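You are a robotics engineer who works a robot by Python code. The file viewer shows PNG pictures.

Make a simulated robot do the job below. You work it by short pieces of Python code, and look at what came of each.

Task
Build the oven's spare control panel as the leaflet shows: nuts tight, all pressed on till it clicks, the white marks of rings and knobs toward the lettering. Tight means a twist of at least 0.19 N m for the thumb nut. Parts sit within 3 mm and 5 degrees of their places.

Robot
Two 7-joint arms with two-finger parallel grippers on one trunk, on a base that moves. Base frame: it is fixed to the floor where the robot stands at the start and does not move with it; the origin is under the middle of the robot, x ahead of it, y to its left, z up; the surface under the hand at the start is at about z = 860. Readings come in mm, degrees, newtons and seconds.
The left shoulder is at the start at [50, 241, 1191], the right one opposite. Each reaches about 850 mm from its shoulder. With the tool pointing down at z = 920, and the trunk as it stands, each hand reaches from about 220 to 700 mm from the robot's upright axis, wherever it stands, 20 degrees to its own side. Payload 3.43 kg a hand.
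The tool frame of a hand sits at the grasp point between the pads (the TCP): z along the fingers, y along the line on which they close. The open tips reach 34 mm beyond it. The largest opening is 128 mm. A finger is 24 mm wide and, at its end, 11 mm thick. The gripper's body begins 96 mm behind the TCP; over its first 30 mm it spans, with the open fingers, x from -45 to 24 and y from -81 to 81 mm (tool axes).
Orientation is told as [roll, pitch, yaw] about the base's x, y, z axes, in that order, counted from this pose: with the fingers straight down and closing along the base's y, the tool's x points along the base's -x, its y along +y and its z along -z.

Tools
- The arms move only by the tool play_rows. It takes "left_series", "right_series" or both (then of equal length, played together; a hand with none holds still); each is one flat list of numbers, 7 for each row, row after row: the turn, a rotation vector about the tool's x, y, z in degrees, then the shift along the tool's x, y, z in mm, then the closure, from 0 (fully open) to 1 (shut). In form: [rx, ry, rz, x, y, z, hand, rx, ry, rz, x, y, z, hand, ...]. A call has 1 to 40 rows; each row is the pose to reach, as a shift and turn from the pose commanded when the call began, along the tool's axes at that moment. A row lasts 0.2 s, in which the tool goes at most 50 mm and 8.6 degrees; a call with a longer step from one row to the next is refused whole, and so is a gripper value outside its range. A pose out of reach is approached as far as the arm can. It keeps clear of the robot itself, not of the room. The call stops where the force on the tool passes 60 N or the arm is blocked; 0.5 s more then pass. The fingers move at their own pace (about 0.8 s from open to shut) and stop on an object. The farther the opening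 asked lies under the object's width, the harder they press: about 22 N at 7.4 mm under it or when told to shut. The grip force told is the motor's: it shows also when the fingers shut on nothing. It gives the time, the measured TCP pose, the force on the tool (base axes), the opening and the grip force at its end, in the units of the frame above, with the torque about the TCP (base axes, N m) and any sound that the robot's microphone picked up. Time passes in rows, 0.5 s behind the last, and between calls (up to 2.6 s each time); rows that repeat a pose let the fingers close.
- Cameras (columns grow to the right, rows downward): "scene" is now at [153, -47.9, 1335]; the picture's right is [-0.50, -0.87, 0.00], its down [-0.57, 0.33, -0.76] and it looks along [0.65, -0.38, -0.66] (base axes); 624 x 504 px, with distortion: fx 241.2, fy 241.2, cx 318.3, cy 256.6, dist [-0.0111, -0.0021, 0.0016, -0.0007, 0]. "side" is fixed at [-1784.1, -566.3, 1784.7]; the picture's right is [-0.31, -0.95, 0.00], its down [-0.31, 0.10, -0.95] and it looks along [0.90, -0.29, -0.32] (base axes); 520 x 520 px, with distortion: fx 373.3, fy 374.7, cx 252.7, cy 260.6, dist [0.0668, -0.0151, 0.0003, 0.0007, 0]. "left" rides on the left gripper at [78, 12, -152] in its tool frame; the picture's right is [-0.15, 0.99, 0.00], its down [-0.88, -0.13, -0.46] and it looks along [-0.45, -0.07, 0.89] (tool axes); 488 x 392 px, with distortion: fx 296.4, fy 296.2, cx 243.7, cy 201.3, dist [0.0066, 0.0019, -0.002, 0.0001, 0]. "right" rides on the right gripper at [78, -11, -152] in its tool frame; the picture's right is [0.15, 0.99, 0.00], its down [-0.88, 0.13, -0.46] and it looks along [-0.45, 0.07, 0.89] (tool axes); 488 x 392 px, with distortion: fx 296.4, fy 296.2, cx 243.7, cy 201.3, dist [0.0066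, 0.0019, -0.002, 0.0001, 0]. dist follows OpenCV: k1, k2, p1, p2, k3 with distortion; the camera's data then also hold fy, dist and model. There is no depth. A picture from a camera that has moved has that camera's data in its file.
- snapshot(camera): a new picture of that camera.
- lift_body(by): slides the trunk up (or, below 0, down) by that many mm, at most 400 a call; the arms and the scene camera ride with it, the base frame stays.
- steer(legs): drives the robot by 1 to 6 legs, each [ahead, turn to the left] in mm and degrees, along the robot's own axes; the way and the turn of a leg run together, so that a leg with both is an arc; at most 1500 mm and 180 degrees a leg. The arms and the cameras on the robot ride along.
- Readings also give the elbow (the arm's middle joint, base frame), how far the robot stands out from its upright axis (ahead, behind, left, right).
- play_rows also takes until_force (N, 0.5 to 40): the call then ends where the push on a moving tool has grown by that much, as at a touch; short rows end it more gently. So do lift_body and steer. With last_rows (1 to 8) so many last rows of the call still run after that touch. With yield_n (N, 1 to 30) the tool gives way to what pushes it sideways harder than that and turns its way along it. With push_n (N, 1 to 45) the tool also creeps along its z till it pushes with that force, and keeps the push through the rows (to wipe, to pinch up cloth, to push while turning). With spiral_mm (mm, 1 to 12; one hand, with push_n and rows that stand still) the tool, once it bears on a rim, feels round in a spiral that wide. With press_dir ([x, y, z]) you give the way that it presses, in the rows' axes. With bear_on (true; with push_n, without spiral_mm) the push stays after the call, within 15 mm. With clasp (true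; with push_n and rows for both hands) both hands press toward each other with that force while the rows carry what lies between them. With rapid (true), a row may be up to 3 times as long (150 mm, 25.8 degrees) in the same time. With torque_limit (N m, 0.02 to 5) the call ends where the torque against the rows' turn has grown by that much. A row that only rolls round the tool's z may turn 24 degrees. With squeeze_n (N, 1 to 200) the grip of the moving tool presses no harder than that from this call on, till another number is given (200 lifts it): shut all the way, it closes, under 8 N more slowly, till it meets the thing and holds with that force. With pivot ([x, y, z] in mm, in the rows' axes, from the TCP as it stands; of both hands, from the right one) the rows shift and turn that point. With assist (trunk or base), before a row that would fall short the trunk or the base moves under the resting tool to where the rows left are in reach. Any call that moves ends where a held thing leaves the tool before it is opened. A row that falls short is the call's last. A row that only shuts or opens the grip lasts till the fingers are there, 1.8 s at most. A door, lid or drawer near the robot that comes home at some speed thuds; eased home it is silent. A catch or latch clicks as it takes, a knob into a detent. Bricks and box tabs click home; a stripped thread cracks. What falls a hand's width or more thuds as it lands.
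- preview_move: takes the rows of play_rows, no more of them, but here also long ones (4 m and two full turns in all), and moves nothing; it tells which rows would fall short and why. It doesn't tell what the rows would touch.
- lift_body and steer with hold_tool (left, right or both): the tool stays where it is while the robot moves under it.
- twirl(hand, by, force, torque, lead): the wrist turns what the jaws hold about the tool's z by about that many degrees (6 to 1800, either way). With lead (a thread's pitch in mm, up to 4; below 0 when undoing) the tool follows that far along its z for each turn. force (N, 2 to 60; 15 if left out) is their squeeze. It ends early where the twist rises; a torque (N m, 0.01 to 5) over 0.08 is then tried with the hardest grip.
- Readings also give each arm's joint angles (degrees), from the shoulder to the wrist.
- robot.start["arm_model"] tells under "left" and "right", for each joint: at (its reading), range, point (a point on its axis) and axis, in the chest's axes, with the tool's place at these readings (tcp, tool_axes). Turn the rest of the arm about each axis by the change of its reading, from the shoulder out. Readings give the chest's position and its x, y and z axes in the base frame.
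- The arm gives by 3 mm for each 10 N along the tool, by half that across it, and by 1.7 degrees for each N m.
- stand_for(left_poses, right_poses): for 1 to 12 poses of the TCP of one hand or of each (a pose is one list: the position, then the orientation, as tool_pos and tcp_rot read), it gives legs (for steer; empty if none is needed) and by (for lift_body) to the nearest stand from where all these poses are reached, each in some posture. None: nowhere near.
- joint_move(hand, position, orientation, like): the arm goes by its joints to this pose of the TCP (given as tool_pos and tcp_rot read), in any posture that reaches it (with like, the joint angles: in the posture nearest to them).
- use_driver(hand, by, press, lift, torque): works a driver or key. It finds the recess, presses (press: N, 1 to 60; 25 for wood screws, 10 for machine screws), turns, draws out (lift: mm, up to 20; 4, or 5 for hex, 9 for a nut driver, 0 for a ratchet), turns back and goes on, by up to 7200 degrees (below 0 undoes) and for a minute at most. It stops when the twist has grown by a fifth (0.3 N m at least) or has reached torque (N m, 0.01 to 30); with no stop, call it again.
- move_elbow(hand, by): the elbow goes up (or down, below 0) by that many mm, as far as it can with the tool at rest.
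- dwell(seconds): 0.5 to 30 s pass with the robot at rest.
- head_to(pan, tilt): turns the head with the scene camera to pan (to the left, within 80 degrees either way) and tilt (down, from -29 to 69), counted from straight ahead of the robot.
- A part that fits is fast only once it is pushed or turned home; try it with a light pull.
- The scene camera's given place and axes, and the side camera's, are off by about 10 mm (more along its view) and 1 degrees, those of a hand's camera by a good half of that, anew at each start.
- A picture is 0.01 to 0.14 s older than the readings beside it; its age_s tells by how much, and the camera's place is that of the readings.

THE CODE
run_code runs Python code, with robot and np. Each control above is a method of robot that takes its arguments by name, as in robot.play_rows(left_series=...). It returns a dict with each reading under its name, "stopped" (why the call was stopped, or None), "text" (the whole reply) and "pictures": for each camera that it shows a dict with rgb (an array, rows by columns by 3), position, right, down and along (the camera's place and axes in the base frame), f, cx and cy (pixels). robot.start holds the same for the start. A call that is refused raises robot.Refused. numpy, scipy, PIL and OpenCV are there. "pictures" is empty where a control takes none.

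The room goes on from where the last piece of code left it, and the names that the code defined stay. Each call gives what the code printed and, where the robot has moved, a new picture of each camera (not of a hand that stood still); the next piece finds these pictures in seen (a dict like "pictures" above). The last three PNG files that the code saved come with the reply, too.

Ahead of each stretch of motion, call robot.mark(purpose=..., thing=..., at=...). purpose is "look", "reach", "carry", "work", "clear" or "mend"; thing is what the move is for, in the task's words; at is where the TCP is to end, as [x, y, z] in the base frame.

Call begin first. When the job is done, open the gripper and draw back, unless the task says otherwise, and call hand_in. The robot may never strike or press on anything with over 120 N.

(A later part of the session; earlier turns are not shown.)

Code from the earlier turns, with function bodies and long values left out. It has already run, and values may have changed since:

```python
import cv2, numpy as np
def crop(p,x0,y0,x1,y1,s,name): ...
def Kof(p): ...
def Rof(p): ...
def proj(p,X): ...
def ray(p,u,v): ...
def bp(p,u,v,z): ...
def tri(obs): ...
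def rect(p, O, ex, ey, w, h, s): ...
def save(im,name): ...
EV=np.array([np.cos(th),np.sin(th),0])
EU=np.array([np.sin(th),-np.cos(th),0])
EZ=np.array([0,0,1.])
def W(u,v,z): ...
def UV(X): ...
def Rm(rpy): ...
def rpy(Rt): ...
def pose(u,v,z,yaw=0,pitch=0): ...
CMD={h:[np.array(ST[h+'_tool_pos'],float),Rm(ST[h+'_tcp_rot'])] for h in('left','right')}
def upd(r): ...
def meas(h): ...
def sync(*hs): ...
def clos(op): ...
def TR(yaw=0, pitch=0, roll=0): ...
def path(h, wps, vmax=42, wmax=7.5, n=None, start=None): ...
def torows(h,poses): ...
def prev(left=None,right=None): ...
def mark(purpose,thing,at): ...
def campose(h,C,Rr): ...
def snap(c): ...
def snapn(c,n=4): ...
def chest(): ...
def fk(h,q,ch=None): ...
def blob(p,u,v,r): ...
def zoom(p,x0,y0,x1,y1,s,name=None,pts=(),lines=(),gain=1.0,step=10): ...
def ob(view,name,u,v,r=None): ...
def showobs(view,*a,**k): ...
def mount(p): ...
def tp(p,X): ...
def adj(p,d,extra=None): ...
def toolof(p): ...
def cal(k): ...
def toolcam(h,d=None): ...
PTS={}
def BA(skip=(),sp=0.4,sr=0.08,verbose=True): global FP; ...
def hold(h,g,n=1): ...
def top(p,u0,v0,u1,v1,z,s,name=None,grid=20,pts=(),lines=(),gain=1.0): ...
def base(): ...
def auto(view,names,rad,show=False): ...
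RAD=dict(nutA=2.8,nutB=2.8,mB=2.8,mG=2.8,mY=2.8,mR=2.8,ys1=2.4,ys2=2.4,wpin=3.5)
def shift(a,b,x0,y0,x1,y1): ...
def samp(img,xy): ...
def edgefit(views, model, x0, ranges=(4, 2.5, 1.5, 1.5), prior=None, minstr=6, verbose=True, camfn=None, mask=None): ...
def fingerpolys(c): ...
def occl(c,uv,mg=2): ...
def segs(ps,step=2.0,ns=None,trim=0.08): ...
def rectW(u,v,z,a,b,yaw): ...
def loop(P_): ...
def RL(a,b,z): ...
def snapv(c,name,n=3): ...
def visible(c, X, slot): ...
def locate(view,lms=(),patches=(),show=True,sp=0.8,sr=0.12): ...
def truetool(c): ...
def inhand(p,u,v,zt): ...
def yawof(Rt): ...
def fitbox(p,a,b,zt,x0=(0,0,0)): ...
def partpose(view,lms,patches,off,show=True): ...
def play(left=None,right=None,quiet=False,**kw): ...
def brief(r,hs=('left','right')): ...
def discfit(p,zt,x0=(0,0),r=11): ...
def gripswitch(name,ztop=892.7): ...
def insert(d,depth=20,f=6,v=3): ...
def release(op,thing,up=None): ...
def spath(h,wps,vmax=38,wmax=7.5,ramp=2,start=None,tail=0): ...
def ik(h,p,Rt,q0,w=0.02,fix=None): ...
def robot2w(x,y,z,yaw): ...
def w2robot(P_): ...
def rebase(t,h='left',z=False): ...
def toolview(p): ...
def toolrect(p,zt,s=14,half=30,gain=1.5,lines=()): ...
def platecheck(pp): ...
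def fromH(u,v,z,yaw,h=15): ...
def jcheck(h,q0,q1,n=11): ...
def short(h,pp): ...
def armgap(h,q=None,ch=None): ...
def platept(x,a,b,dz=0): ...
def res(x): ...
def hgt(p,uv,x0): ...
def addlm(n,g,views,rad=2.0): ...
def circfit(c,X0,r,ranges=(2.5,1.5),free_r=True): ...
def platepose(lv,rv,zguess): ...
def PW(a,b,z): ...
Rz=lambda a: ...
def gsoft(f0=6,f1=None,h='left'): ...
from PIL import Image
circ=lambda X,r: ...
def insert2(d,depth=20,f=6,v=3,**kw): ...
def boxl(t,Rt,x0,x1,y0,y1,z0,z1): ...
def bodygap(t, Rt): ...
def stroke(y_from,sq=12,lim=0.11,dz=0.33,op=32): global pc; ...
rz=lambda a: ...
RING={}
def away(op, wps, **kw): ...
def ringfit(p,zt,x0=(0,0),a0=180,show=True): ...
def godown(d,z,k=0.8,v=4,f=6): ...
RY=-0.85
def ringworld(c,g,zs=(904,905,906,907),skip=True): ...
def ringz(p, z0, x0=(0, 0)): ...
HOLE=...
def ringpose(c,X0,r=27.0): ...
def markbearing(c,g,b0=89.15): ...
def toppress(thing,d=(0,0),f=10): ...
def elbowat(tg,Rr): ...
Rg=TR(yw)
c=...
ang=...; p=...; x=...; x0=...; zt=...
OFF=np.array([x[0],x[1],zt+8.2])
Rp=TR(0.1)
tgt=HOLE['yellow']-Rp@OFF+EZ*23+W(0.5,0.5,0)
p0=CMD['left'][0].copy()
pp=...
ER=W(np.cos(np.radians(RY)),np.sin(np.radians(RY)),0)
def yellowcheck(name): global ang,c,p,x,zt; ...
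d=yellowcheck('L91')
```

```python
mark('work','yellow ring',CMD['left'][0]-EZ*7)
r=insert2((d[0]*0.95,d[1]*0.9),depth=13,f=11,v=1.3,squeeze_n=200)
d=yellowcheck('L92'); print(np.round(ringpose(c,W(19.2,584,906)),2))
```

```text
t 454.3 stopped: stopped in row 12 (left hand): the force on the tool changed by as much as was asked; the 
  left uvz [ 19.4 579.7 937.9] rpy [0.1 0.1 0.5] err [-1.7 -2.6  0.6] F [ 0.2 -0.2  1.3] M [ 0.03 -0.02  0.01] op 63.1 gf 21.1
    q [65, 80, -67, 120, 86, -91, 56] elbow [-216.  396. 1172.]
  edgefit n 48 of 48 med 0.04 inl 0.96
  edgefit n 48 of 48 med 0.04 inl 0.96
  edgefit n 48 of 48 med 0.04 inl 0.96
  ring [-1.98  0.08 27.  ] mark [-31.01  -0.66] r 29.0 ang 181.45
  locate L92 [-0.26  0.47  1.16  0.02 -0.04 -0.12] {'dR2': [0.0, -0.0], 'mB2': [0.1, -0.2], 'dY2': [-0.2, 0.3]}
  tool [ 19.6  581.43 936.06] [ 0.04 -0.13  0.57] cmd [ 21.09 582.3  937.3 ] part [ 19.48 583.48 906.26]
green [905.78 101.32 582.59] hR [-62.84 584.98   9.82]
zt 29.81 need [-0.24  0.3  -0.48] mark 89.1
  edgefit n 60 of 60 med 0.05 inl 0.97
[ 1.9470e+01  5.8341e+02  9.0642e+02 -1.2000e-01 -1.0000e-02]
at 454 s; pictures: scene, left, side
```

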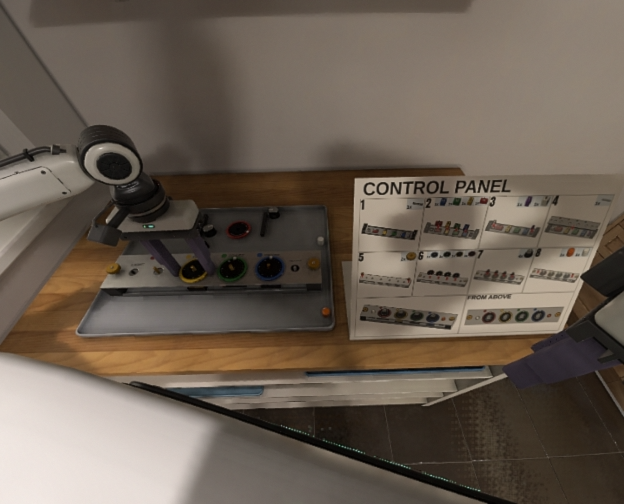

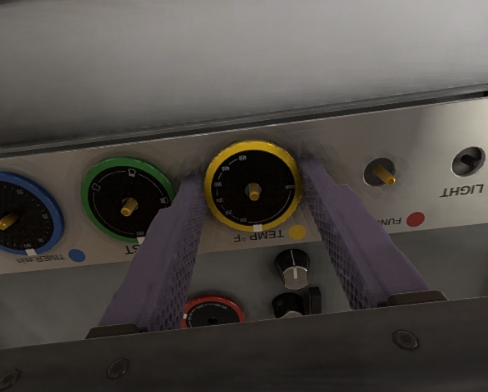

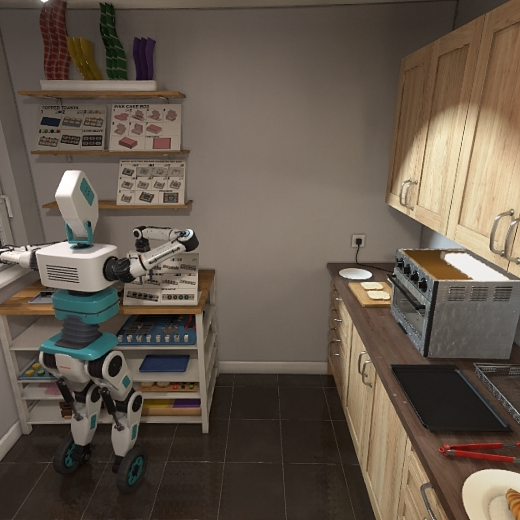

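```python
r=play(left=[(CMD['left'][0]+EZ*0.3,CMD['left'][1],clos(69.5))],quiet=True)
r=toppress('yellow ring',(0,0))
p=snapv('left','L93',4)
c,t,Rt,X=partpose('L93',['dR2','mG3','mB2','dY2'],[],np.array([0,0,34.5]))
g=ringworld(c,(19.3,583.7)); print('yellow',np.round(g,2),markbearing(c,[g[1],g[2],g[0]]),'green',np.round(ringpose(c,W(101.3,582.7,905.8)),2))
```

```text
t 458.7 stopped: stopped in row 7 (left hand): the force on the tool changed by as much as was asked; the c
  left uvz [ 21.1 579.5 941.8] rpy [-0.1 -0.1  0.6] err [-0.  -2.8  0. ] F [-0.3  0.1  1.3] M [-0.02 -0.04 -0.03] op 21.9 gf 0.0
    q [65, 80, -66, 120, 86, -91, 57] elbow [-216.  398. 1176.]
  > heard: snap
  locate L93 [-0.5  -0.05  1.59 -0.01  0.1  -0.01] {'dR2': [-0.2, -0.0], 'mG3': [0.3, 0.1], 'mB2': [-0.1, -0.1]}
  tool [ 19.68 580.95 940.17] [-0.01 -0.23  0.63] cmd [ 21.09 582.3  941.8 ] part [ 19.68 581.09 905.67]
  edgefit n 58 of 60 med 0.04 inl 0.95
yellow [905.23  19.56 584.12] 89.3 green [ 1.0130e+02  5.8290e+02  9.0531e+02  2.5000e-01 -9.0000e-02]
at 459 s; pictures: scene, left, side
```

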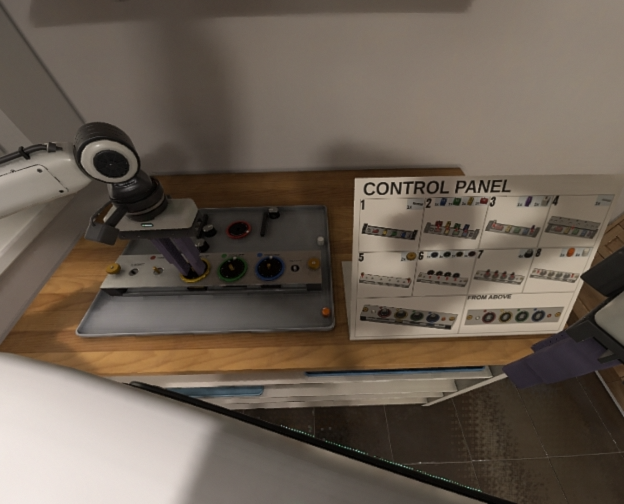

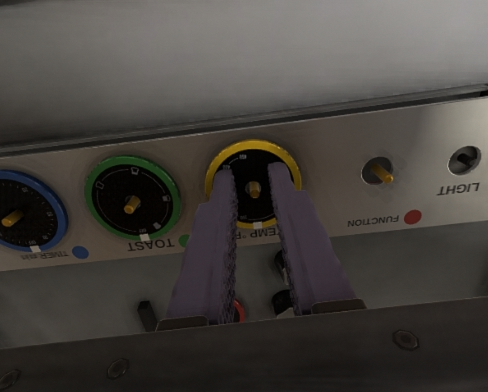

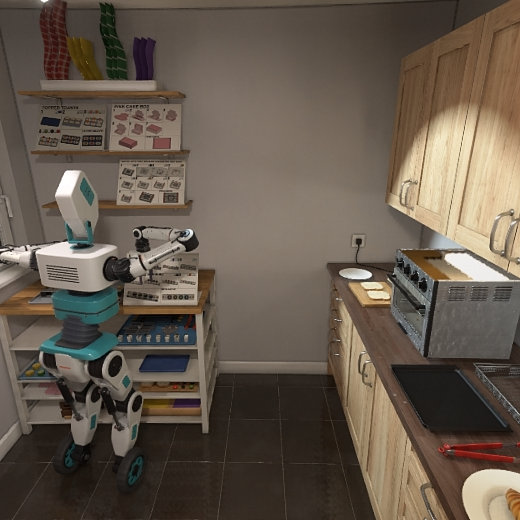

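```python
addlm('mY3',W(19.7,613.2,905.5),['L93'],2.8)
Rg=TR(-22); tgt=W(RING['red'][0]+0.7,RING['red'][1]+0.5,911.5)
print(elbowat(tgt,Rg),elbowat(HOLE['red']+EZ*36,TR(90)))
p0=CMD['left'][0].copy(); Rc=CMD['left'][1]
pp=spath('left',[(p0+EZ*16,Rc,clos(24)),(W(32,620,968),TR(-4),clos(50)),(W(66,705,958),TR(-18),clos(76)),(W(77,734,932),Rg,clos(76)),(tgt+EZ*7,Rg,clos(76)),(tgt,Rg,clos(76))],vmax=32,tail=1)
s_=short('left',pp); print(s_); print([np.round(UV(a)).astype(int).tolist() for a,b,g in pp])
if 'every row' in s_[1]:
    mark('reach','red ring',tgt-EZ*11)
    r=play(left=pp,squeeze_n=6)
    p=snapv('left','L94',4); zt,x0=ringz(p,41); x,ang=ringfit(p,zt,x0,a0=270); print(zt)
    c=locate('L94',['mR','dG2','dY2','mG3','mY3']); t,Rt=truetool(c); d=UV(Rt@np.array([x[0],x[1],0])); print(np.round(UV(t),2),np.round(d,2))
    Image.fromarray(p['rgb']).resize((976,784),Image.LANCZOS).save('l.png')
```

```text
mY3 [[19.94, 613.19]]
([73, 51, -72, 78, 79, -92, 20], np.float64(0.0), [-108.0, 503.0, 1140.0]) ([63, 92, -68, 115, 89, -85, 130], np.float64(0.0), [-240.0, 344.0, 1198.0])
(10, 'every row is in reach')
[[21, 582, 952], [24, 593, 964], [33, 622, 968], [43, 649, 967], [54, 677, 964], [66, 704, 958], [74, 727, 942], [78, 737, 926], [79, 738, 916], [79, 738, 912]]
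t 461.1 stopped: None
  left uvz [ 76.1 736.8 910.4] rpy [  0.1   0.1 -21.6] err [-2.6 -1.6 -1.1] F [ 0.1 -0.3 -0.2] M [0.01 0.   0.01] op 75.9 gf 0.0
    q [71, 51, -69, 79, 77, -94, 20] elbow [-109.  504. 1133.]
  edgefit n 48 of 48 med 0.04 inl 0.96
  edgefit n 48 of 48 med 0.03 inl 0.96
  edgefit n 48 of 48 med 0.03 inl 0.96
  ring [-0.87 -1.41 27.  ] mark [ -0.16 -30.21] r 28.8 ang 271.41
38.7134488155736
  locate L94 [-0.57  0.18 -0.06  0.01  0.04  0.  ] {'mR': [-0.1, 0.0]}
[ 76.08 736.93 911.52] [ 1.63  0.3  -0.  ]
at 461 s; pictures: scene, left, side, l.png
```

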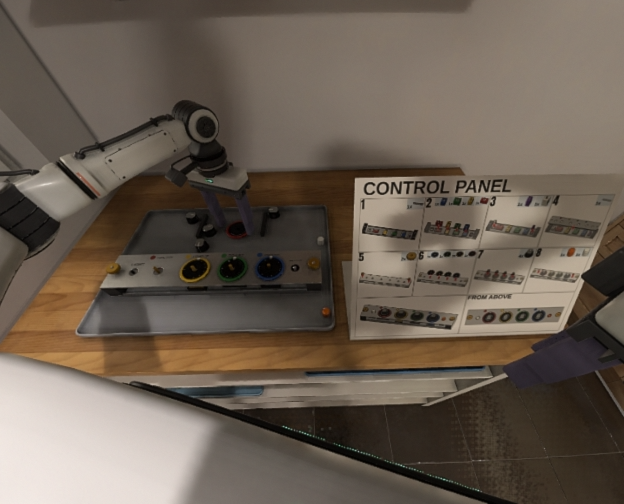

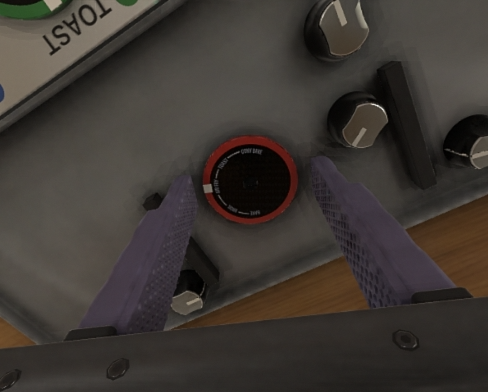

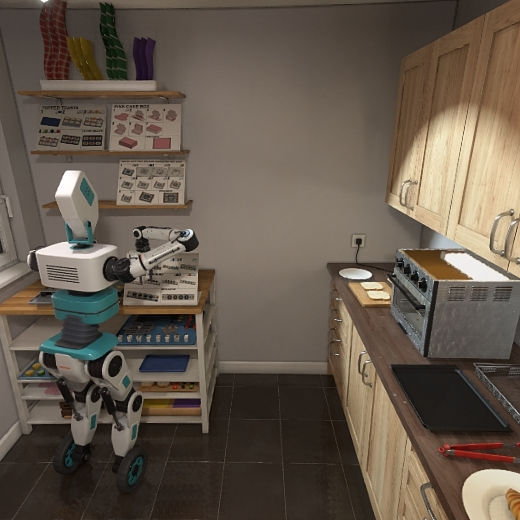

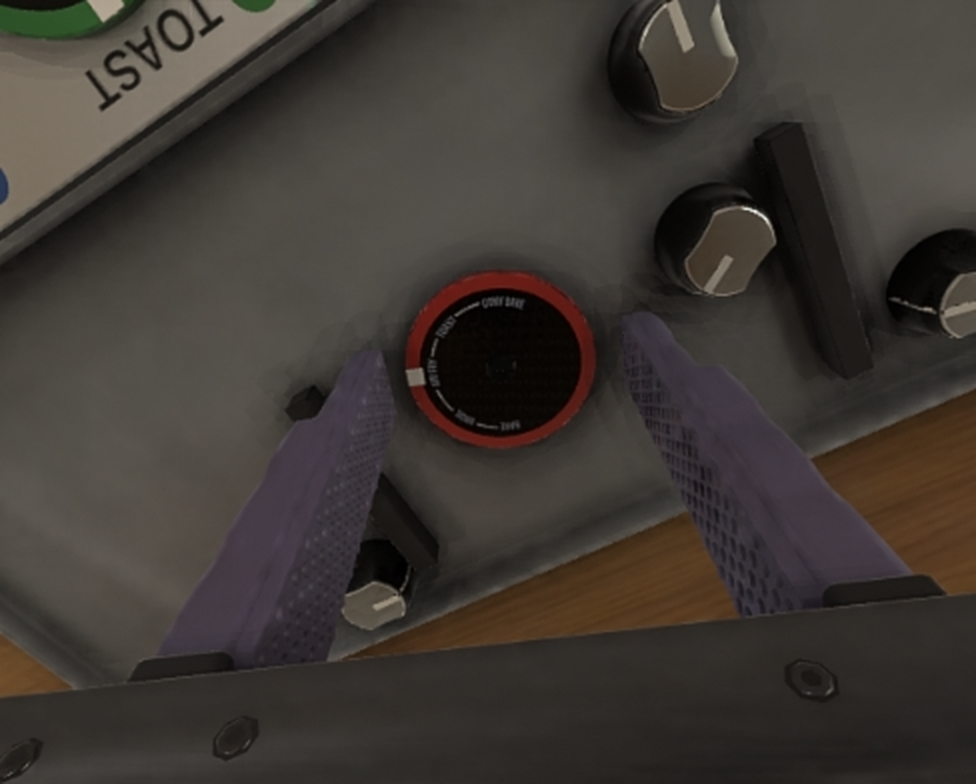

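```python
r=godown(d,CMD['left'][0][2]-(zt-30.8),0.8,v=3)
p=snapv('left','L95',3); zt,x0=ringz(p,30); print('zt',zt,x0)
if abs(zt-30.3)<1.1:
    gsoft(6)
    p=snapv('left','L96',4); zt,x0=ringz(p,30); x,ang=ringfit(p,zt,x0,a0=270); print(zt)
```

```text
edgefit n 48 of 48 med 0.03 inl 0.96
  edgefit n 48 of 48 med 0.04 inl 0.96
zt 30.39148087917863 [-0.3294309   0.19456198]
opening 63.3 grip 5.8
  edgefit n 48 of 48 med 0.07 inl 0.96
  edgefit n 48 of 48 med 0.07 inl 0.96
  edgefit n 48 of 48 med 0.07 inl 0.96
  ring [-0.23  0.06 27.  ] mark [  0.39 -28.19] r 28.3 ang 271.27
31.28802157158472
at 464 s; pictures: scene, left, side
```

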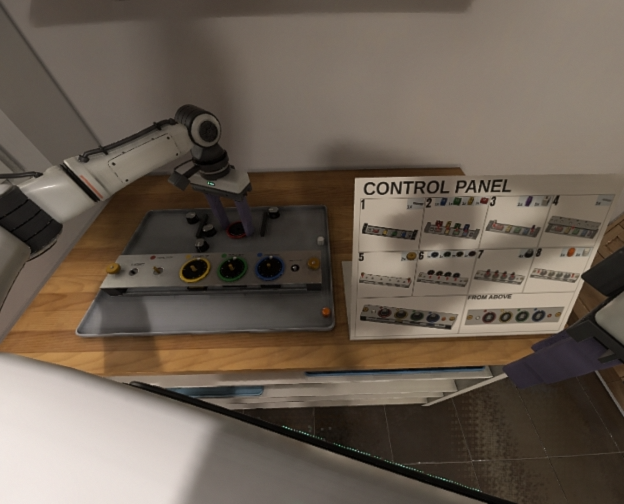

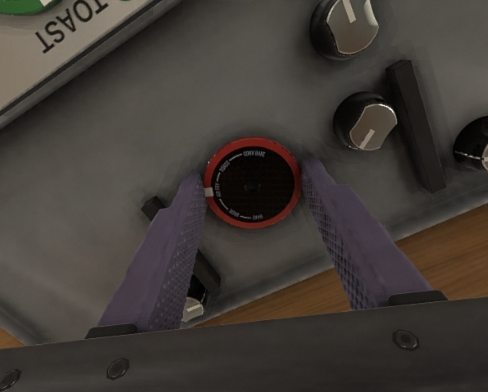

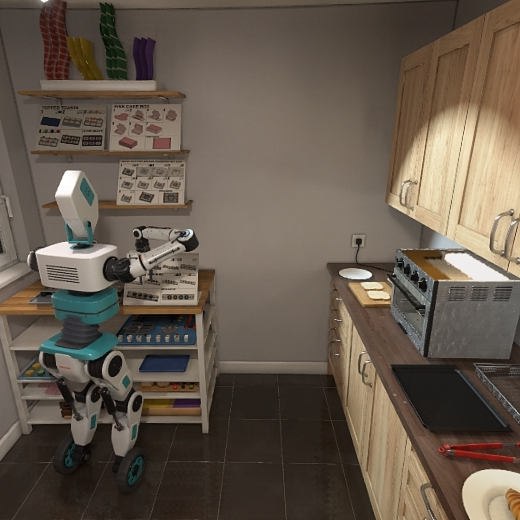

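```python
mark('carry','red ring',HOLE['red']+EZ*36)
p0=CMD['left'][0].copy()
r=play(left=spath('left',[(p0+EZ*12,Rg,1.0)],vmax=8),squeeze_n=8)
p=snapv('left','L97',4); zt,x0=ringz(p,31); x,ang=ringfit(p,zt,x0,a0=270); print(zt)
c=cal('L97'); t,Rt=truetool(c); print(np.round(ringpose(c,t+Rt@np.array([x[0],x[1],zt])),2),np.round(rpy(Rt),2))
```

```text
t 464.7 stopped: None
  left uvz [ 77.5 736.3 912.7] rpy [  0.2   0.  -21.6] err [-2.6 -2.3 -2.9] F [-0.2 -0.2  0.2] M [-0.02 -0.01 -0.02] op 63.3 gf 6.3
    q [71, 51, -69, 79, 77, -94, 21] elbow [-107.  498. 1134.]
  edgefit n 48 of 48 med 0.06 inl 0.96
  edgefit n 48 of 48 med 0.07 inl 0.96
  edgefit n 48 of 48 med 0.07 inl 0.96
  ring [-0.24  0.05 27.  ] mark [  0.37 -28.19] r 28.2 ang 271.23
31.311258511677863
  edgefit n 60 of 60 med 0.06 inl 0.95
[ 7.8170e+01  7.3677e+02  8.8143e+02  9.0000e-02 -1.4000e-01] [  0.09   0.14 -41.1 ]
at 465 s; pictures: scene, left, side
```

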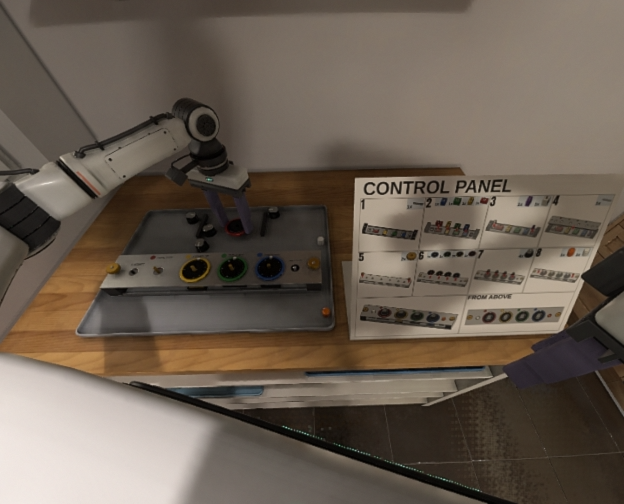

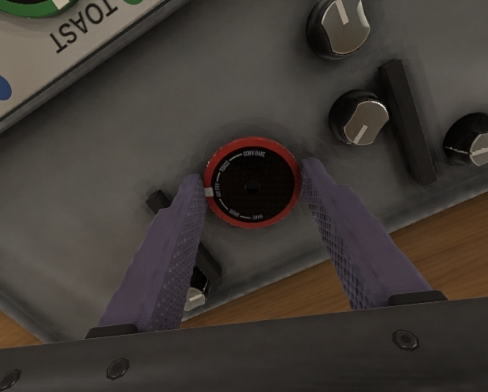

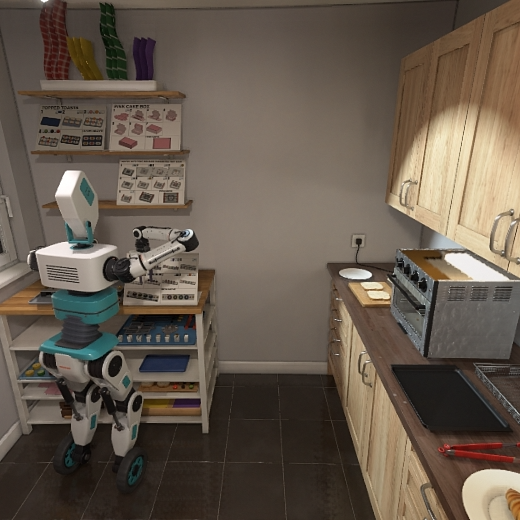

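```python
HOLE['red']=W(-62.7,584.9,900.5)
OFF=np.array([x[0],x[1],zt+8.2]); Rp=TR(90.0)
tgt=HOLE['red']-Rp@OFF+EZ*23.5+W(1.0,0.3,0)
p0=CMD['left'][0].copy()
pp=spath('left',[(p0+EZ*25,TR(-16),1.0),(W(62,722,968),TR(5),1.0),(W(5,660,982),TR(45),1.0),(W(-52,596,978),TR(84),1.0),(tgt+EZ*6,Rp,1.0),(tgt,Rp,1.0)],vmax=26,wmax=8.0,tail=1)
s_=short('left',pp); print(s_); print([np.round(UV(a)).astype(int).tolist() for a,b,g in pp])
def redcheck(name):
    global c,x,zt,ang,p
    p=snapv('left',name,4); zt,x0=ringz(p,zt,x[:2]); x,ang=ringfit(p,zt,x0,a0=270)
    c,t,Rt,X=partpose(name,['dY2','mY3','mG3','dG2'],[],np.array([x[0],x[1],zt]))
    g=ringpose(c,W(19.4,583.9,905.7)); print('yellow',np.round(g,2))
    T=W(*g[:3])-ER*82; d=UV(T-X); print('zt',round(zt,2),'need',np.round(d,2),'mark',round(rpy(Rt)[2]+19.5+270-ang,1)); return d
if 'every row' in s_[1]:
    r=play(left=pp,squeeze_n=9)
    d=redcheck('L98')
    Image.fromarray(p['rgb']).resize((976,784),Image.LANCZOS).save('l.png')
```

```text
(18, 'every row is in reach')
[[80, 739, 924], [80, 739, 940], [77, 736, 954], [69, 728, 963], [60, 720, 969], [51, 711, 973], [40, 699, 977], [28, 686, 980], [17, 673, 981], [5, 660, 982], [-6, 648, 982], [-17, 636, 982], [-28, 623, 981], [-39, 611, 980], [-50, 598, 978], [-60, 587, 973], [-61, 585, 967], [-61, 585, 964]]
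t 468.7 stopped: None
  left uvz [-62.2 580.3 963.2] rpy [-0.2 -0.1 90.3] err [-0.7 -4.9 -0.3] F [ 0.4 -0.6  0.1] M [ 0.03 -0.01 -0.01] op 63.5 gf 8.3
    q [62, 93, -62, 116, 91, -89, 131] elbow [-246.  338. 1201.]
  edgefit n 48 of 48 med 0.07 inl 0.96
  edgefit n 48 of 48 med 0.07 inl 0.96
  edgefit n 48 of 48 med 0.06 inl 0.96
  ring [-0.23  0.06 27.  ] mark [  0.31 -28.24] r 28.3 ang 271.09
  locate L98 [ 0.19 -0.55  0.22 -0.04 -0.01 -0.03] {'dY2': [-0.1, -0.4], 'mY3': [0.1, 0.3]}
  tool [-63.41 581.32 962.45] [-1.000e-01 -5.000e-02  9.038e+01] cmd [-61.46 585.25 963.51] part [-63.67 581.31 931.13]
  edgefit n 45 of 60 med 0.05 inl 0.96
yellow [ 19.51 583.67 906.46   7.45  -2.43]
zt 31.32 need [  1.18   3.58 -24.67] mark 89.3
at 469 s; pictures: scene, left, side, l.png
```

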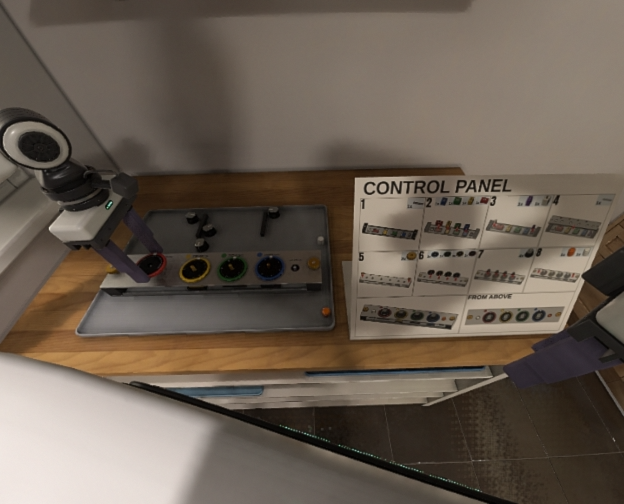

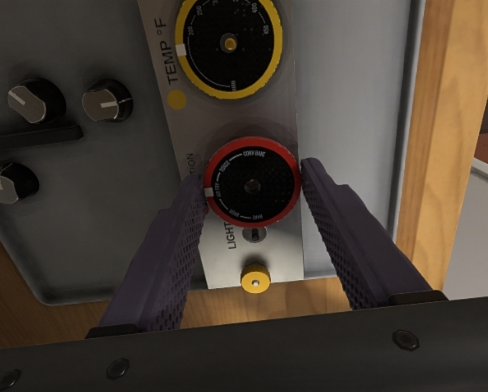

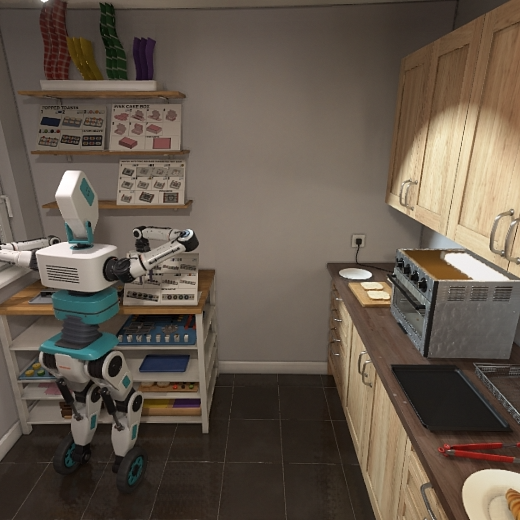

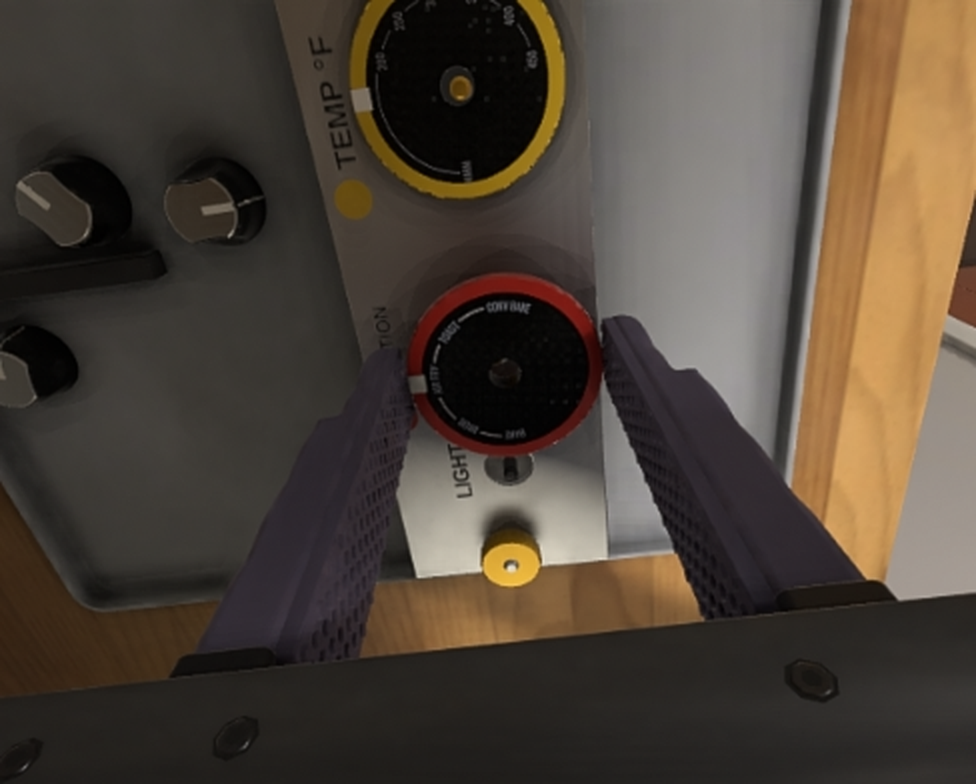

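```python
PTS['studL']=W(-160.3,590.0,915); RAD['studL']=2.0
def redcheck(name):
    global c,x,zt,ang,p
    p=snapv('left',name,4); zt,x0=ringz(p,zt,x[:2]); x,ang=ringfit(p,zt,x0,a0=270)
    c,t,Rt,X=partpose(name,['dY2','mY3','studL'],[],np.array([x[0],x[1],zt]))
    g=circfit(c,W(19.4,583.9,905.7),27); print('yellow',np.round(g,2))
    T=W(g[0],g[1],905.7)-ER*82; d=UV(T-X); print('zt',round(zt,2),'need',np.round(d,2),'mark',round(rpy(Rt)[2]+19.5+270-ang,1)); return d
p1=CMD['left'][0]+W(d[0]*0.9,d[1]*0.9,-2.5)
r=play(left=path('left',[(p1,None)],vmax=2.5))
d=redcheck('L99')
if np.hypot(d[0],d[1])<1.6:
    r=insert2((d[0]*0.7,d[1]*0.7),depth=-d[2]-6.3,f=5,v=3)
    d=redcheck('L100')
```

```text
t 469.6 stopped: None
  left uvz [-61.1 585.7 960.4] rpy [-0.1 -0.1 90.3] err [-0.7 -2.8 -0.6] F [-0.1  0.2  0. ] M [-0.02  0.02  0.02] op 63.5 gf 8.9
    q [62, 92, -62, 115, 91, -90, 131] elbow [-243.  344. 1200.]
  edgefit n 48 of 48 med 0.06 inl 0.96
  edgefit n 48 of 48 med 0.06 inl 0.96
  edgefit n 48 of 48 med 0.06 inl 0.96
  ring [-0.24  0.05 27.  ] mark [  0.3  -28.24] r 28.3 ang 271.09
  locate L99 [-0.08  0.14  1.42 -0.03 -0.05  0.21] {'dY2': [-0.3, -0.1], 'mY3': [0.0, 0.4], 'studL': [0.4, -0.3]}
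  tool [-62.41 585.98 959.31] [-0.18 -0.13 90.52] cmd [-60.4  588.47 961.01] part [-62.72 586.02 927.97]
yellow [ 19.82 584.28  26.96]
zt 31.34 need [  0.55  -0.52 -22.27] mark 89.4
t 471.4 stopped: None
  left uvz [-60.4 585.3 945.4] rpy [-0.1 -0.1 90.3] err [-0.4 -2.8  0.4] F [-0.3 -0.6  0.7] M [-0.    0.03  0.02] op 63.5 gf 8.8
    q [60, 92, -63, 115, 89, -87, 131] elbow [-240.  344. 1200.]
  edgefit n 48 of 48 med 0.06 inl 0.96
  edgefit n 48 of 48 med 0.06 inl 0.96
  edgefit n 48 of 48 med 0.06 inl 0.96
  ring [-0.19  0.05 27.  ] mark [  0.33 -28.22] r 28.3 ang 271.06
  locate L100 [ 0.07  0.4  -0.45  0.07 -0.03  0.05] {'dY2': [-0.3, -0.7], 'mY3': [0.1, 0.5], 'studL': [0.3, 0.2]}
  tool [-61.01 585.36 946.86] [-0.1  -0.26 90.48] cmd [-60.01 588.11 945.05] part [-61.34 585.35 915.63]
yellow [ 19.81 583.93  27.31]
zt 31.23 need [-0.84 -0.21 -9.93] mark 89.4
at 471 s; pictures: scene, left, side
```

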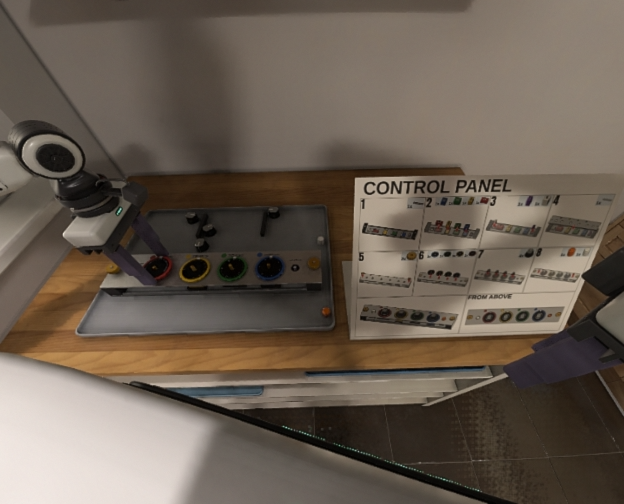

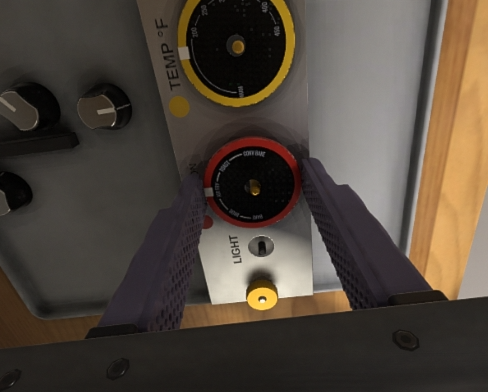

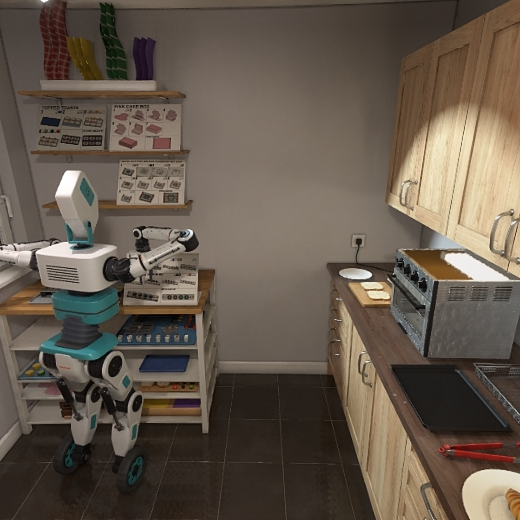

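```python
mark('work','red ring',CMD['left'][0]-EZ*8)
r=insert2((d[0]*0.9,d[1]*0.9),depth=15,f=11,v=1.3,squeeze_n=16)
d=redcheck('L101'); print(np.round(ringpose(c,W(-62.5,585,906)),2))
```

```text
t 474.4 stopped: stopped in row 13 (left hand): the force on the tool changed by as much as was asked; the 
  left uvz [-61.7 583.6 936.6] rpy [ 0.   0.1 90.3] err [-1.  -4.4  0. ] F [ 1.8 -2.3  0.7] M [-0.02 -0.03  0.03] op 63.4 gf 13.0
    q [59, 92, -64, 115, 89, -85, 131] elbow [-241.  346. 1199.]
  > heard: snap
  edgefit n 48 of 48 med 0.05 inl 0.96
  edgefit n 48 of 48 med 0.05 inl 0.96
  edgefit n 48 of 48 med 0.05 inl 0.96
  ring [-0.1   0.15 27.  ] mark [  0.71 -28.13] r 28.3 ang 271.64
  locate L101 [-0.6  -0.11  0.16 -0.04 -0.02  0.24] {'dY2': [-0.4, -0.3], 'mY3': [0.0, 0.4], 'studL': [0.5, -0.1]}
  tool [-62.6  585.27 935.53] [-7.000e-02  5.000e-02  9.056e+01] cmd [-60.77 587.92 936.6 ] part [-62.67 585.16 905.35]
yellow [ 19.74 584.3   26.97]
zt 30.18 need [0.42 0.35 0.35] mark 88.9
  edgefit n 60 of 60 med 0.06 inl 0.95
[-6.2730e+01  5.8517e+02  9.0518e+02  1.3000e-01  2.2000e-01]
at 474 s; pictures: scene, left, side
```

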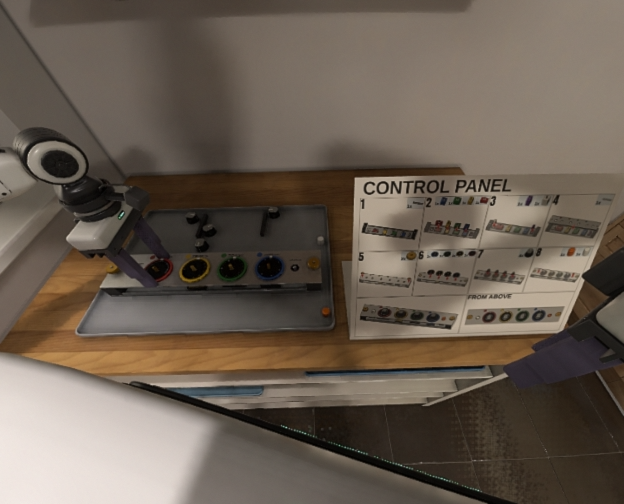

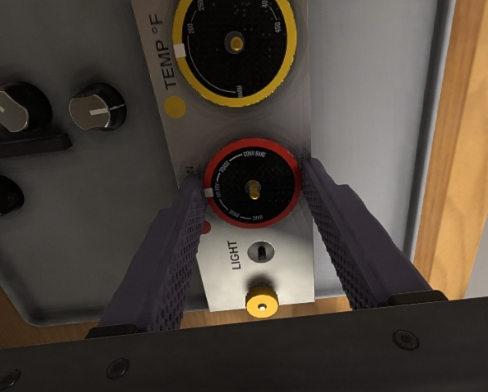

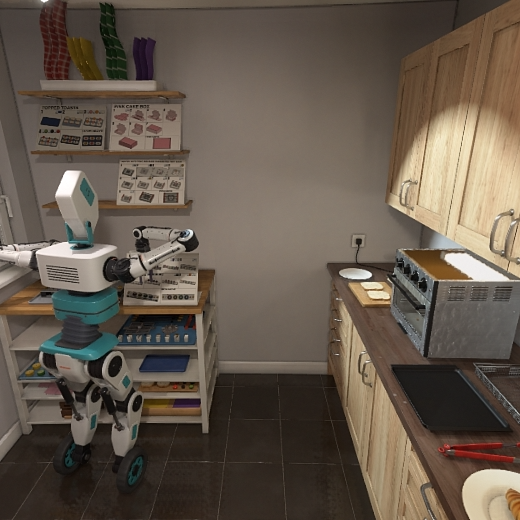

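```python
def pulltest(f=3.0,up=4.0,v=0.5):
    return play(left=path('left',[(CMD['left'][0]+EZ*up,None)],vmax=v),until_force=f)
r=pulltest()
d=redcheck('L102'); print(np.round(ringpose(c,W(-62.5,585,906)),2))
```

```text
t 475.6 stopped: stopped in row 3 (left hand): the force on the tool changed by as much as was asked; the c
  left uvz [-61.7 583.5 936.6] rpy [ 0.   0.1 90.3] err [-0.9 -4.4  0. ] F [ 3.1  0.2 -1. ] M [-0.08 -0.05  0.04] op 63.4 gf 14.0
    q [59, 92, -64, 115, 89, -85, 131] elbow [-241.  344. 1199.]
  edgefit n 48 of 48 med 0.05 inl 0.96
  edgefit n 48 of 48 med 0.05 inl 0.96
  edgefit n 48 of 48 med 0.05 inl 0.96
  ring [-0.08  0.11 27.  ] mark [  0.7  -28.17] r 28.3 ang 271.59
  locate L102 [-0.59 -0.15  0.14 -0.04 -0.02  0.24] {'dY2': [-0.4, -0.3], 'mY3': [0.0, 0.4], 'studL': [0.5, -0.1]}
  tool [-62.65 585.23 935.52] [-1.100e-01  8.000e-02  9.056e+01] cmd [-60.77 587.92 936.6 ] part [-62.69 585.17 905.36]
yellow [ 19.71 584.28  26.97]
zt 30.15 need [0.41 0.33 0.34] mark 89.0
  edgefit n 60 of 60 med 0.05 inl 0.95
[-6.2740e+01  5.8517e+02  9.0523e+02  1.8000e-01  1.4000e-01]
at 476 s; pictures: scene, side
```

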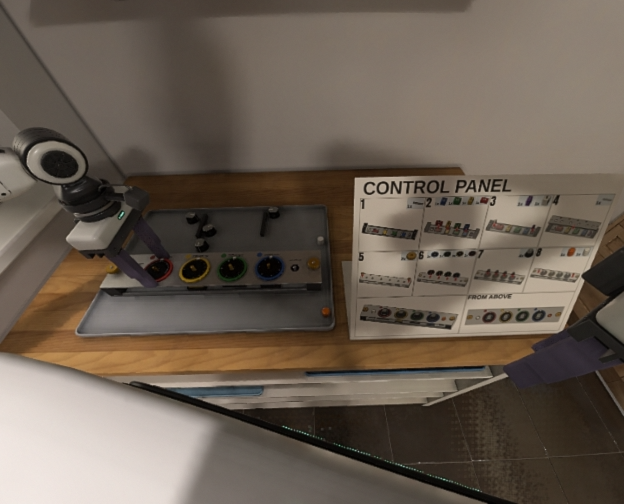

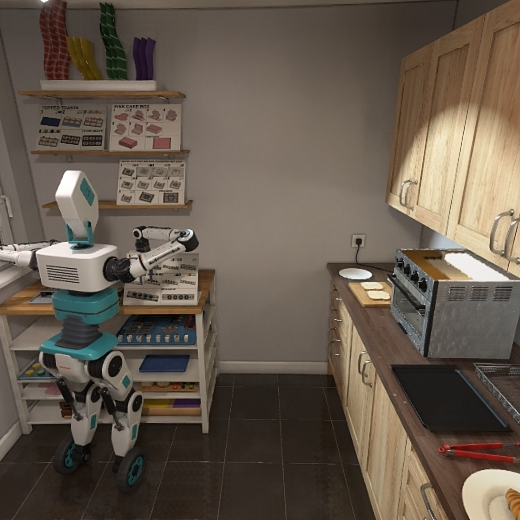

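```python
def knobpts(u,v,z,a,R,hw):
    # outline of the knob's top: two arcs and two flats; a = bearing of the mark
    t0=np.arcsin(min(hw/R,0.999)); P=[];T=[]
    for s in (0,np.pi):
        for th in np.linspace(-t0*0.85,t0*0.85,10): P.append([R*np.cos(th+s),R*np.sin(th+s)]); T.append([-np.sin(th+s),np.cos(th+s)])
    L=R*np.cos(t0)*0.8
    for s in (1,-1):
        for q in np.linspace(-L,L,8): P.append([q,s*hw]); T.append([1,0])
    ca,sa=np.cos(np.radians(a)),np.sin(np.radians(a)); M=np.array([[ca,-sa],[sa,ca]]); P=np.array(P)@M.T; T=np.array(T)@M.T
    return np.array([W(u+p_[0],v+p_[1],z) for p_ in P]),np.array([W(t_[0],t_[1],0) for t_ in T])
ims=[]
for k in ('L61','L63','L96','L98'):
    c_=cal(k); ims.append(np.hstack([top(c_,-25,712,35,772,z,5,gain=1.6,grid=10) for z in (884,888)]))
Image.fromarray(np.vstack([np.hstack(ims[:2]),np.hstack(ims[2:])])).save('z.png')
```

```text
at 476 s; pictures: z.png
```

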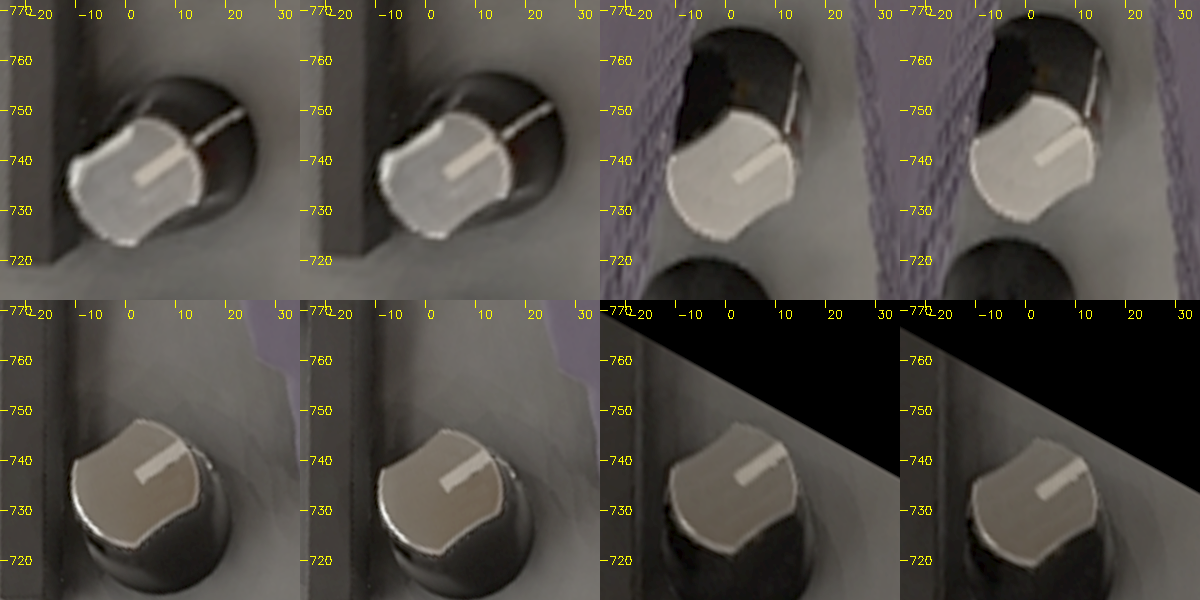

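```python
def knob2d(R,hw,hc):
    t0=np.arcsin(min(hc/R,0.999)); P=[];T=[]; L=R*np.cos(t0)
    for s in (0,np.pi):
        for th in np.linspace(-t0*0.85,t0*0.85,12):
            if s==0 and abs(th)<0.2: continue
            P.append([R*np.cos(th+s),R*np.sin(th+s)]); T.append([-np.sin(th+s),np.cos(th+s)])
    for s in (1,-1):
        for q in np.linspace(-0.8,0.8,8): P.append([q*L,s*(hw+(hc-hw)*q*q)]); t_=np.array([L,s*2*q*(hc-hw)]); T.append(t_/np.linalg.norm(t_))
    for s in (1,-1):
        for q in np.linspace(3,10,6): P.append([q,s*1.45]); T.append([1,0])
    return np.array(P),np.array(T)
K0=knob2d(13.3,10.2,11.2); NK=len(K0[0])
def knobpts(u,v,z,a,R=13.3,hw=10.2,hc=11.2):
    P,T=knob2d(R,hw,hc)
    if len(P)!=NK: P,T=K0
    ca,sa=np.cos(np.radians(a)),np.sin(np.radians(a)); M=np.array([[ca,-sa],[sa,ca]]); P=P@M.T; T=T@M.T
    return np.outer(P[:,0]+u,EU)+np.outer(P[:,1]+v,EV)+z*EZ,np.outer(T[:,0],EU)+np.outer(T[:,1],EV)
vs=[cal(k) for k in ('L61','L62','L63','L94','L96','L98')]
xb=edgefit(vs,lambda x,vi:knobpts(*x),[2,735.7,884,36,13.3,10.2,11.2],ranges=(2,1.5,1.2)); print('B',np.round(xb,2))
KN={'B':xb[:4]}
for n,g,ks in (('C',(-5.5,685,884,-90),('L61','L63','L96','L98','L100','L89')),('A',(-57,784,884,-8),('L61','L62','L63','L87','L89')),('D',(169,797,884,180),('L61',))):
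    vs=[cal(k) for k in ks]
    x_=edgefit(vs,lambda x,vi:knobpts(*x,*xb[4:]),g,ranges=(3,2,1.5,1.2),prior=lambda x:[(x[2]-xb[2])*3]); KN[n]=x_; print(n,np.round(x_,2))
c_=cal('L61')
top(c_,-85,665,195,820,884,4,name='z.png',gain=1.5,pts=np.vstack([knobpts(*KN[n],*xb[4:])[0] for n in KN])[::3])
```

```text
edgefit n 274 of 300 med 0.34 inl 0.85
B [  1.48 735.54 882.92  34.98  12.9    9.82  10.6 ]
  edgefit n 239 of 300 med 0.27 inl 0.91
C [ -6.31 683.55 882.66 -90.68]
  edgefit n 212 of 250 med 0.38 inl 0.8
A [-59.66 787.12 882.35 -15.51]
  edgefit n 50 of 50 med 0.13 inl 1.0
D [169.48 797.08 882.9  181.06]
at 476 s; pictures: z.png
```

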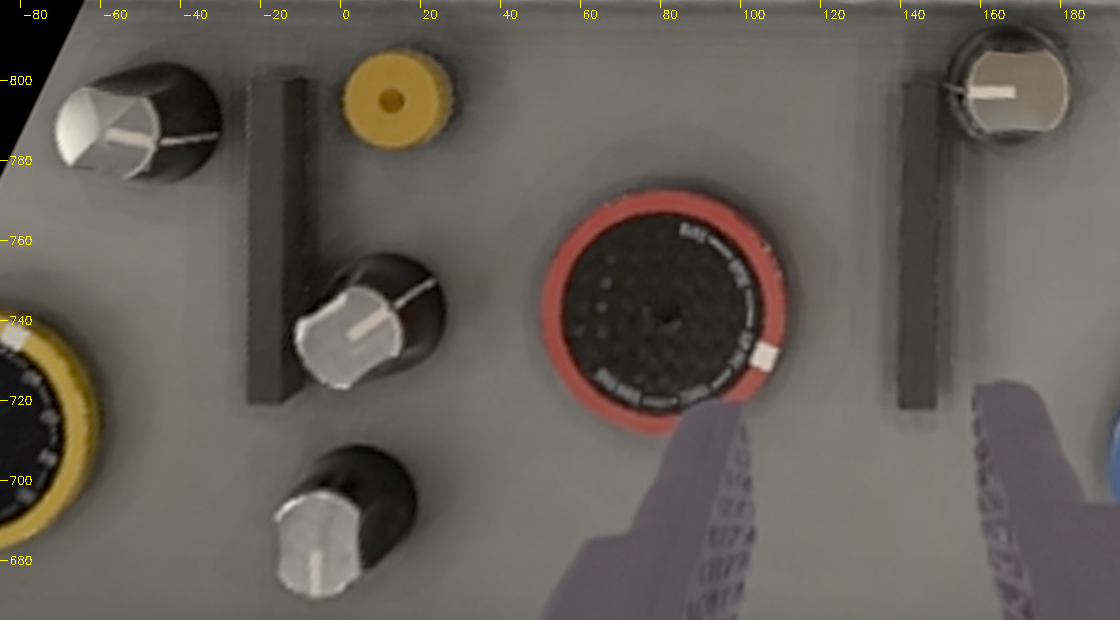

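```python
def shaftfit(c,g,zt,r=3.05):
    dv=UV(W(g[0],g[1],zt)-c['position']); b=np.arctan2(dv[1],dv[0]); obl=np.hypot(dv[0],dv[1])/-dv[2]
    def mdl(x,vi):
        th=b+(np.linspace(-1.6,1.6,15) if obl>0.12 else np.linspace(-3,3,24)); P=[W(x[0]+x[2]*np.cos(a),x[1]+x[2]*np.sin(a),zt-0.7) for a in th]; T=[W(-np.sin(a),np.cos(a),0) for a in th]
        return np.array(P),np.array(T)
    return edgefit([c],mdl,[g[0],g[1],r],ranges=(2.5,1.5,1.2),prior=lambda x:[(x[2]-r)*4],verbose=False),np.array([dv[0],dv[1]])/-dv[2]
OBS={'blue':['L77','L78','L79','L84','L85','L86'],'green':['L85','L86','L90','L91','L92','L93'],'yellow':['L92','L93','L99','L100','L101'],'red':['L101','L102']}
rowsA=[];rhs=[]
for i,n in enumerate(OBS):
    for k in OBS[n]:
        c_=cal(k); h=UV(HOLE[n]); g=ringworld(c_,h[:2])
        zr=g[0]; hh=12.0
        if (n,k) in (('blue','L77'),('green','L85')): hh-=1.15
        if (n,k)==('yellow','L92'): hh-=0.55
        x_,sl=shaftfit(c_,(g[1]-0.5,g[2]-0.3),zr+hh); e=x_[:2]-g[1:]
        print(n,k,'ring',np.round(g,2),'rel',np.round(e,2),'r',round(x_[2],2),'slope',np.round(sl,2))
        for a in (0,1):
            row=np.zeros(9); row[2*i+a]=1; row[8]=sl[a]; rowsA.append(row); rhs.append(e[a])
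sol=np.linalg.lstsq(np.array(rowsA),np.array(rhs),rcond=None)[0]; print(np.round(sol,2)); print(np.round(np.array(rowsA)@sol-rhs,2))
```

```text
blue L77 ring [907.14 183.53 581.3 ] rel [-1.6 -0.7] r 3.03 slope [0.04 0.49]
blue L78 ring [905.94 183.24 581.34] rel [-1.18 -0.35] r 3.01 slope [0.04 0.47]
blue L79 ring [906.21 183.26 581.22] rel [-1.18 -0.43] r 2.99 slope [0.04 0.47]
blue L84 ring [905.05 182.96 582.22] rel [-1.32 -0.55] r 3.07 slope [0.53 0.48]
blue L85 ring [905.08 182.83 581.77] rel [-1.4  -0.68] r 3.05 slope [0.52 0.48]
blue L86 ring [905.7  183.3  581.68] rel [-1.37 -0.66] r 3.05 slope [0.52 0.47]
green L85 ring [905.91 100.73 582.97] rel [-0.83 -0.17] r 3.07 slope [0.02 0.48]
green L86 ring [905.44 101.5  583.03] rel [-1.14 -0.17] r 2.98 slope [0.03 0.48]
green L90 ring [906.02 101.02 582.81] rel [-1.33 -0.25] r 3.05 slope [0.46 0.43]
green L91 ring [905.68 101.34 582.7 ] rel [-1.4  -0.39] r 3.05 slope [0.52 0.47]
green L92 ring [905.78 101.32 582.59] rel [-1.44 -0.49] r 3.06 slope [0.53 0.5 ]
green L93 ring [905.65 101.14 582.76] rel [-1.27 -0.26] r 3.04 slope [0.52 0.49]
yellow L92 ring [906.32  19.47 583.46] rel [-0.53 -0.99] r 2.99 slope [0.03 0.5 ]
yellow L93 ring [905.23  19.56 584.12] rel [-0.91 -1.42] r 3.05 slope [0.02 0.5 ]
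yellow L99 ring [905.4   19.82 584.29] rel [-0.85 -1.23] r 2.98 slope [0.01 0.02]
yellow L100 ring [907.8   19.8  583.88] rel [-0.84 -1.21] r 2.98 slope [0.   0.02]
yellow L101 ring [905.48  19.74 584.3 ] rel [-0.86 -1.25] r 2.96 slope [0.02 0.02]
red L101 ring [905.38 -62.66 585.17] rel [ 0.08 -0.91] r 3.04 slope [-0.49  0.03]
red L102 ring [905.34 -62.7  585.18] rel [ 0.06 -0.92] r 3.02 slope [-0.49  0.03]
[-1.26 -0.43 -1.14 -0.15 -0.79 -1.16 -0.07 -0.91 -0.28]
[ 0.33  0.13 -0.09 -0.21 -0.09 -0.13 -0.09 -0.01 -0.01  0.12 -0.04  0.1
 -0.31 -0.12 -0.   -0.12  0.06 -0.02  0.11  0.1   0.15  0.2  -0.02 -0.04
 -0.27 -0.31  0.11  0.12  0.05  0.06  0.04  0.04  0.06  0.08 -0.01 -0.01
  0.01  0.01]
at 476 s; pictures: none, as the robot has not moved
```

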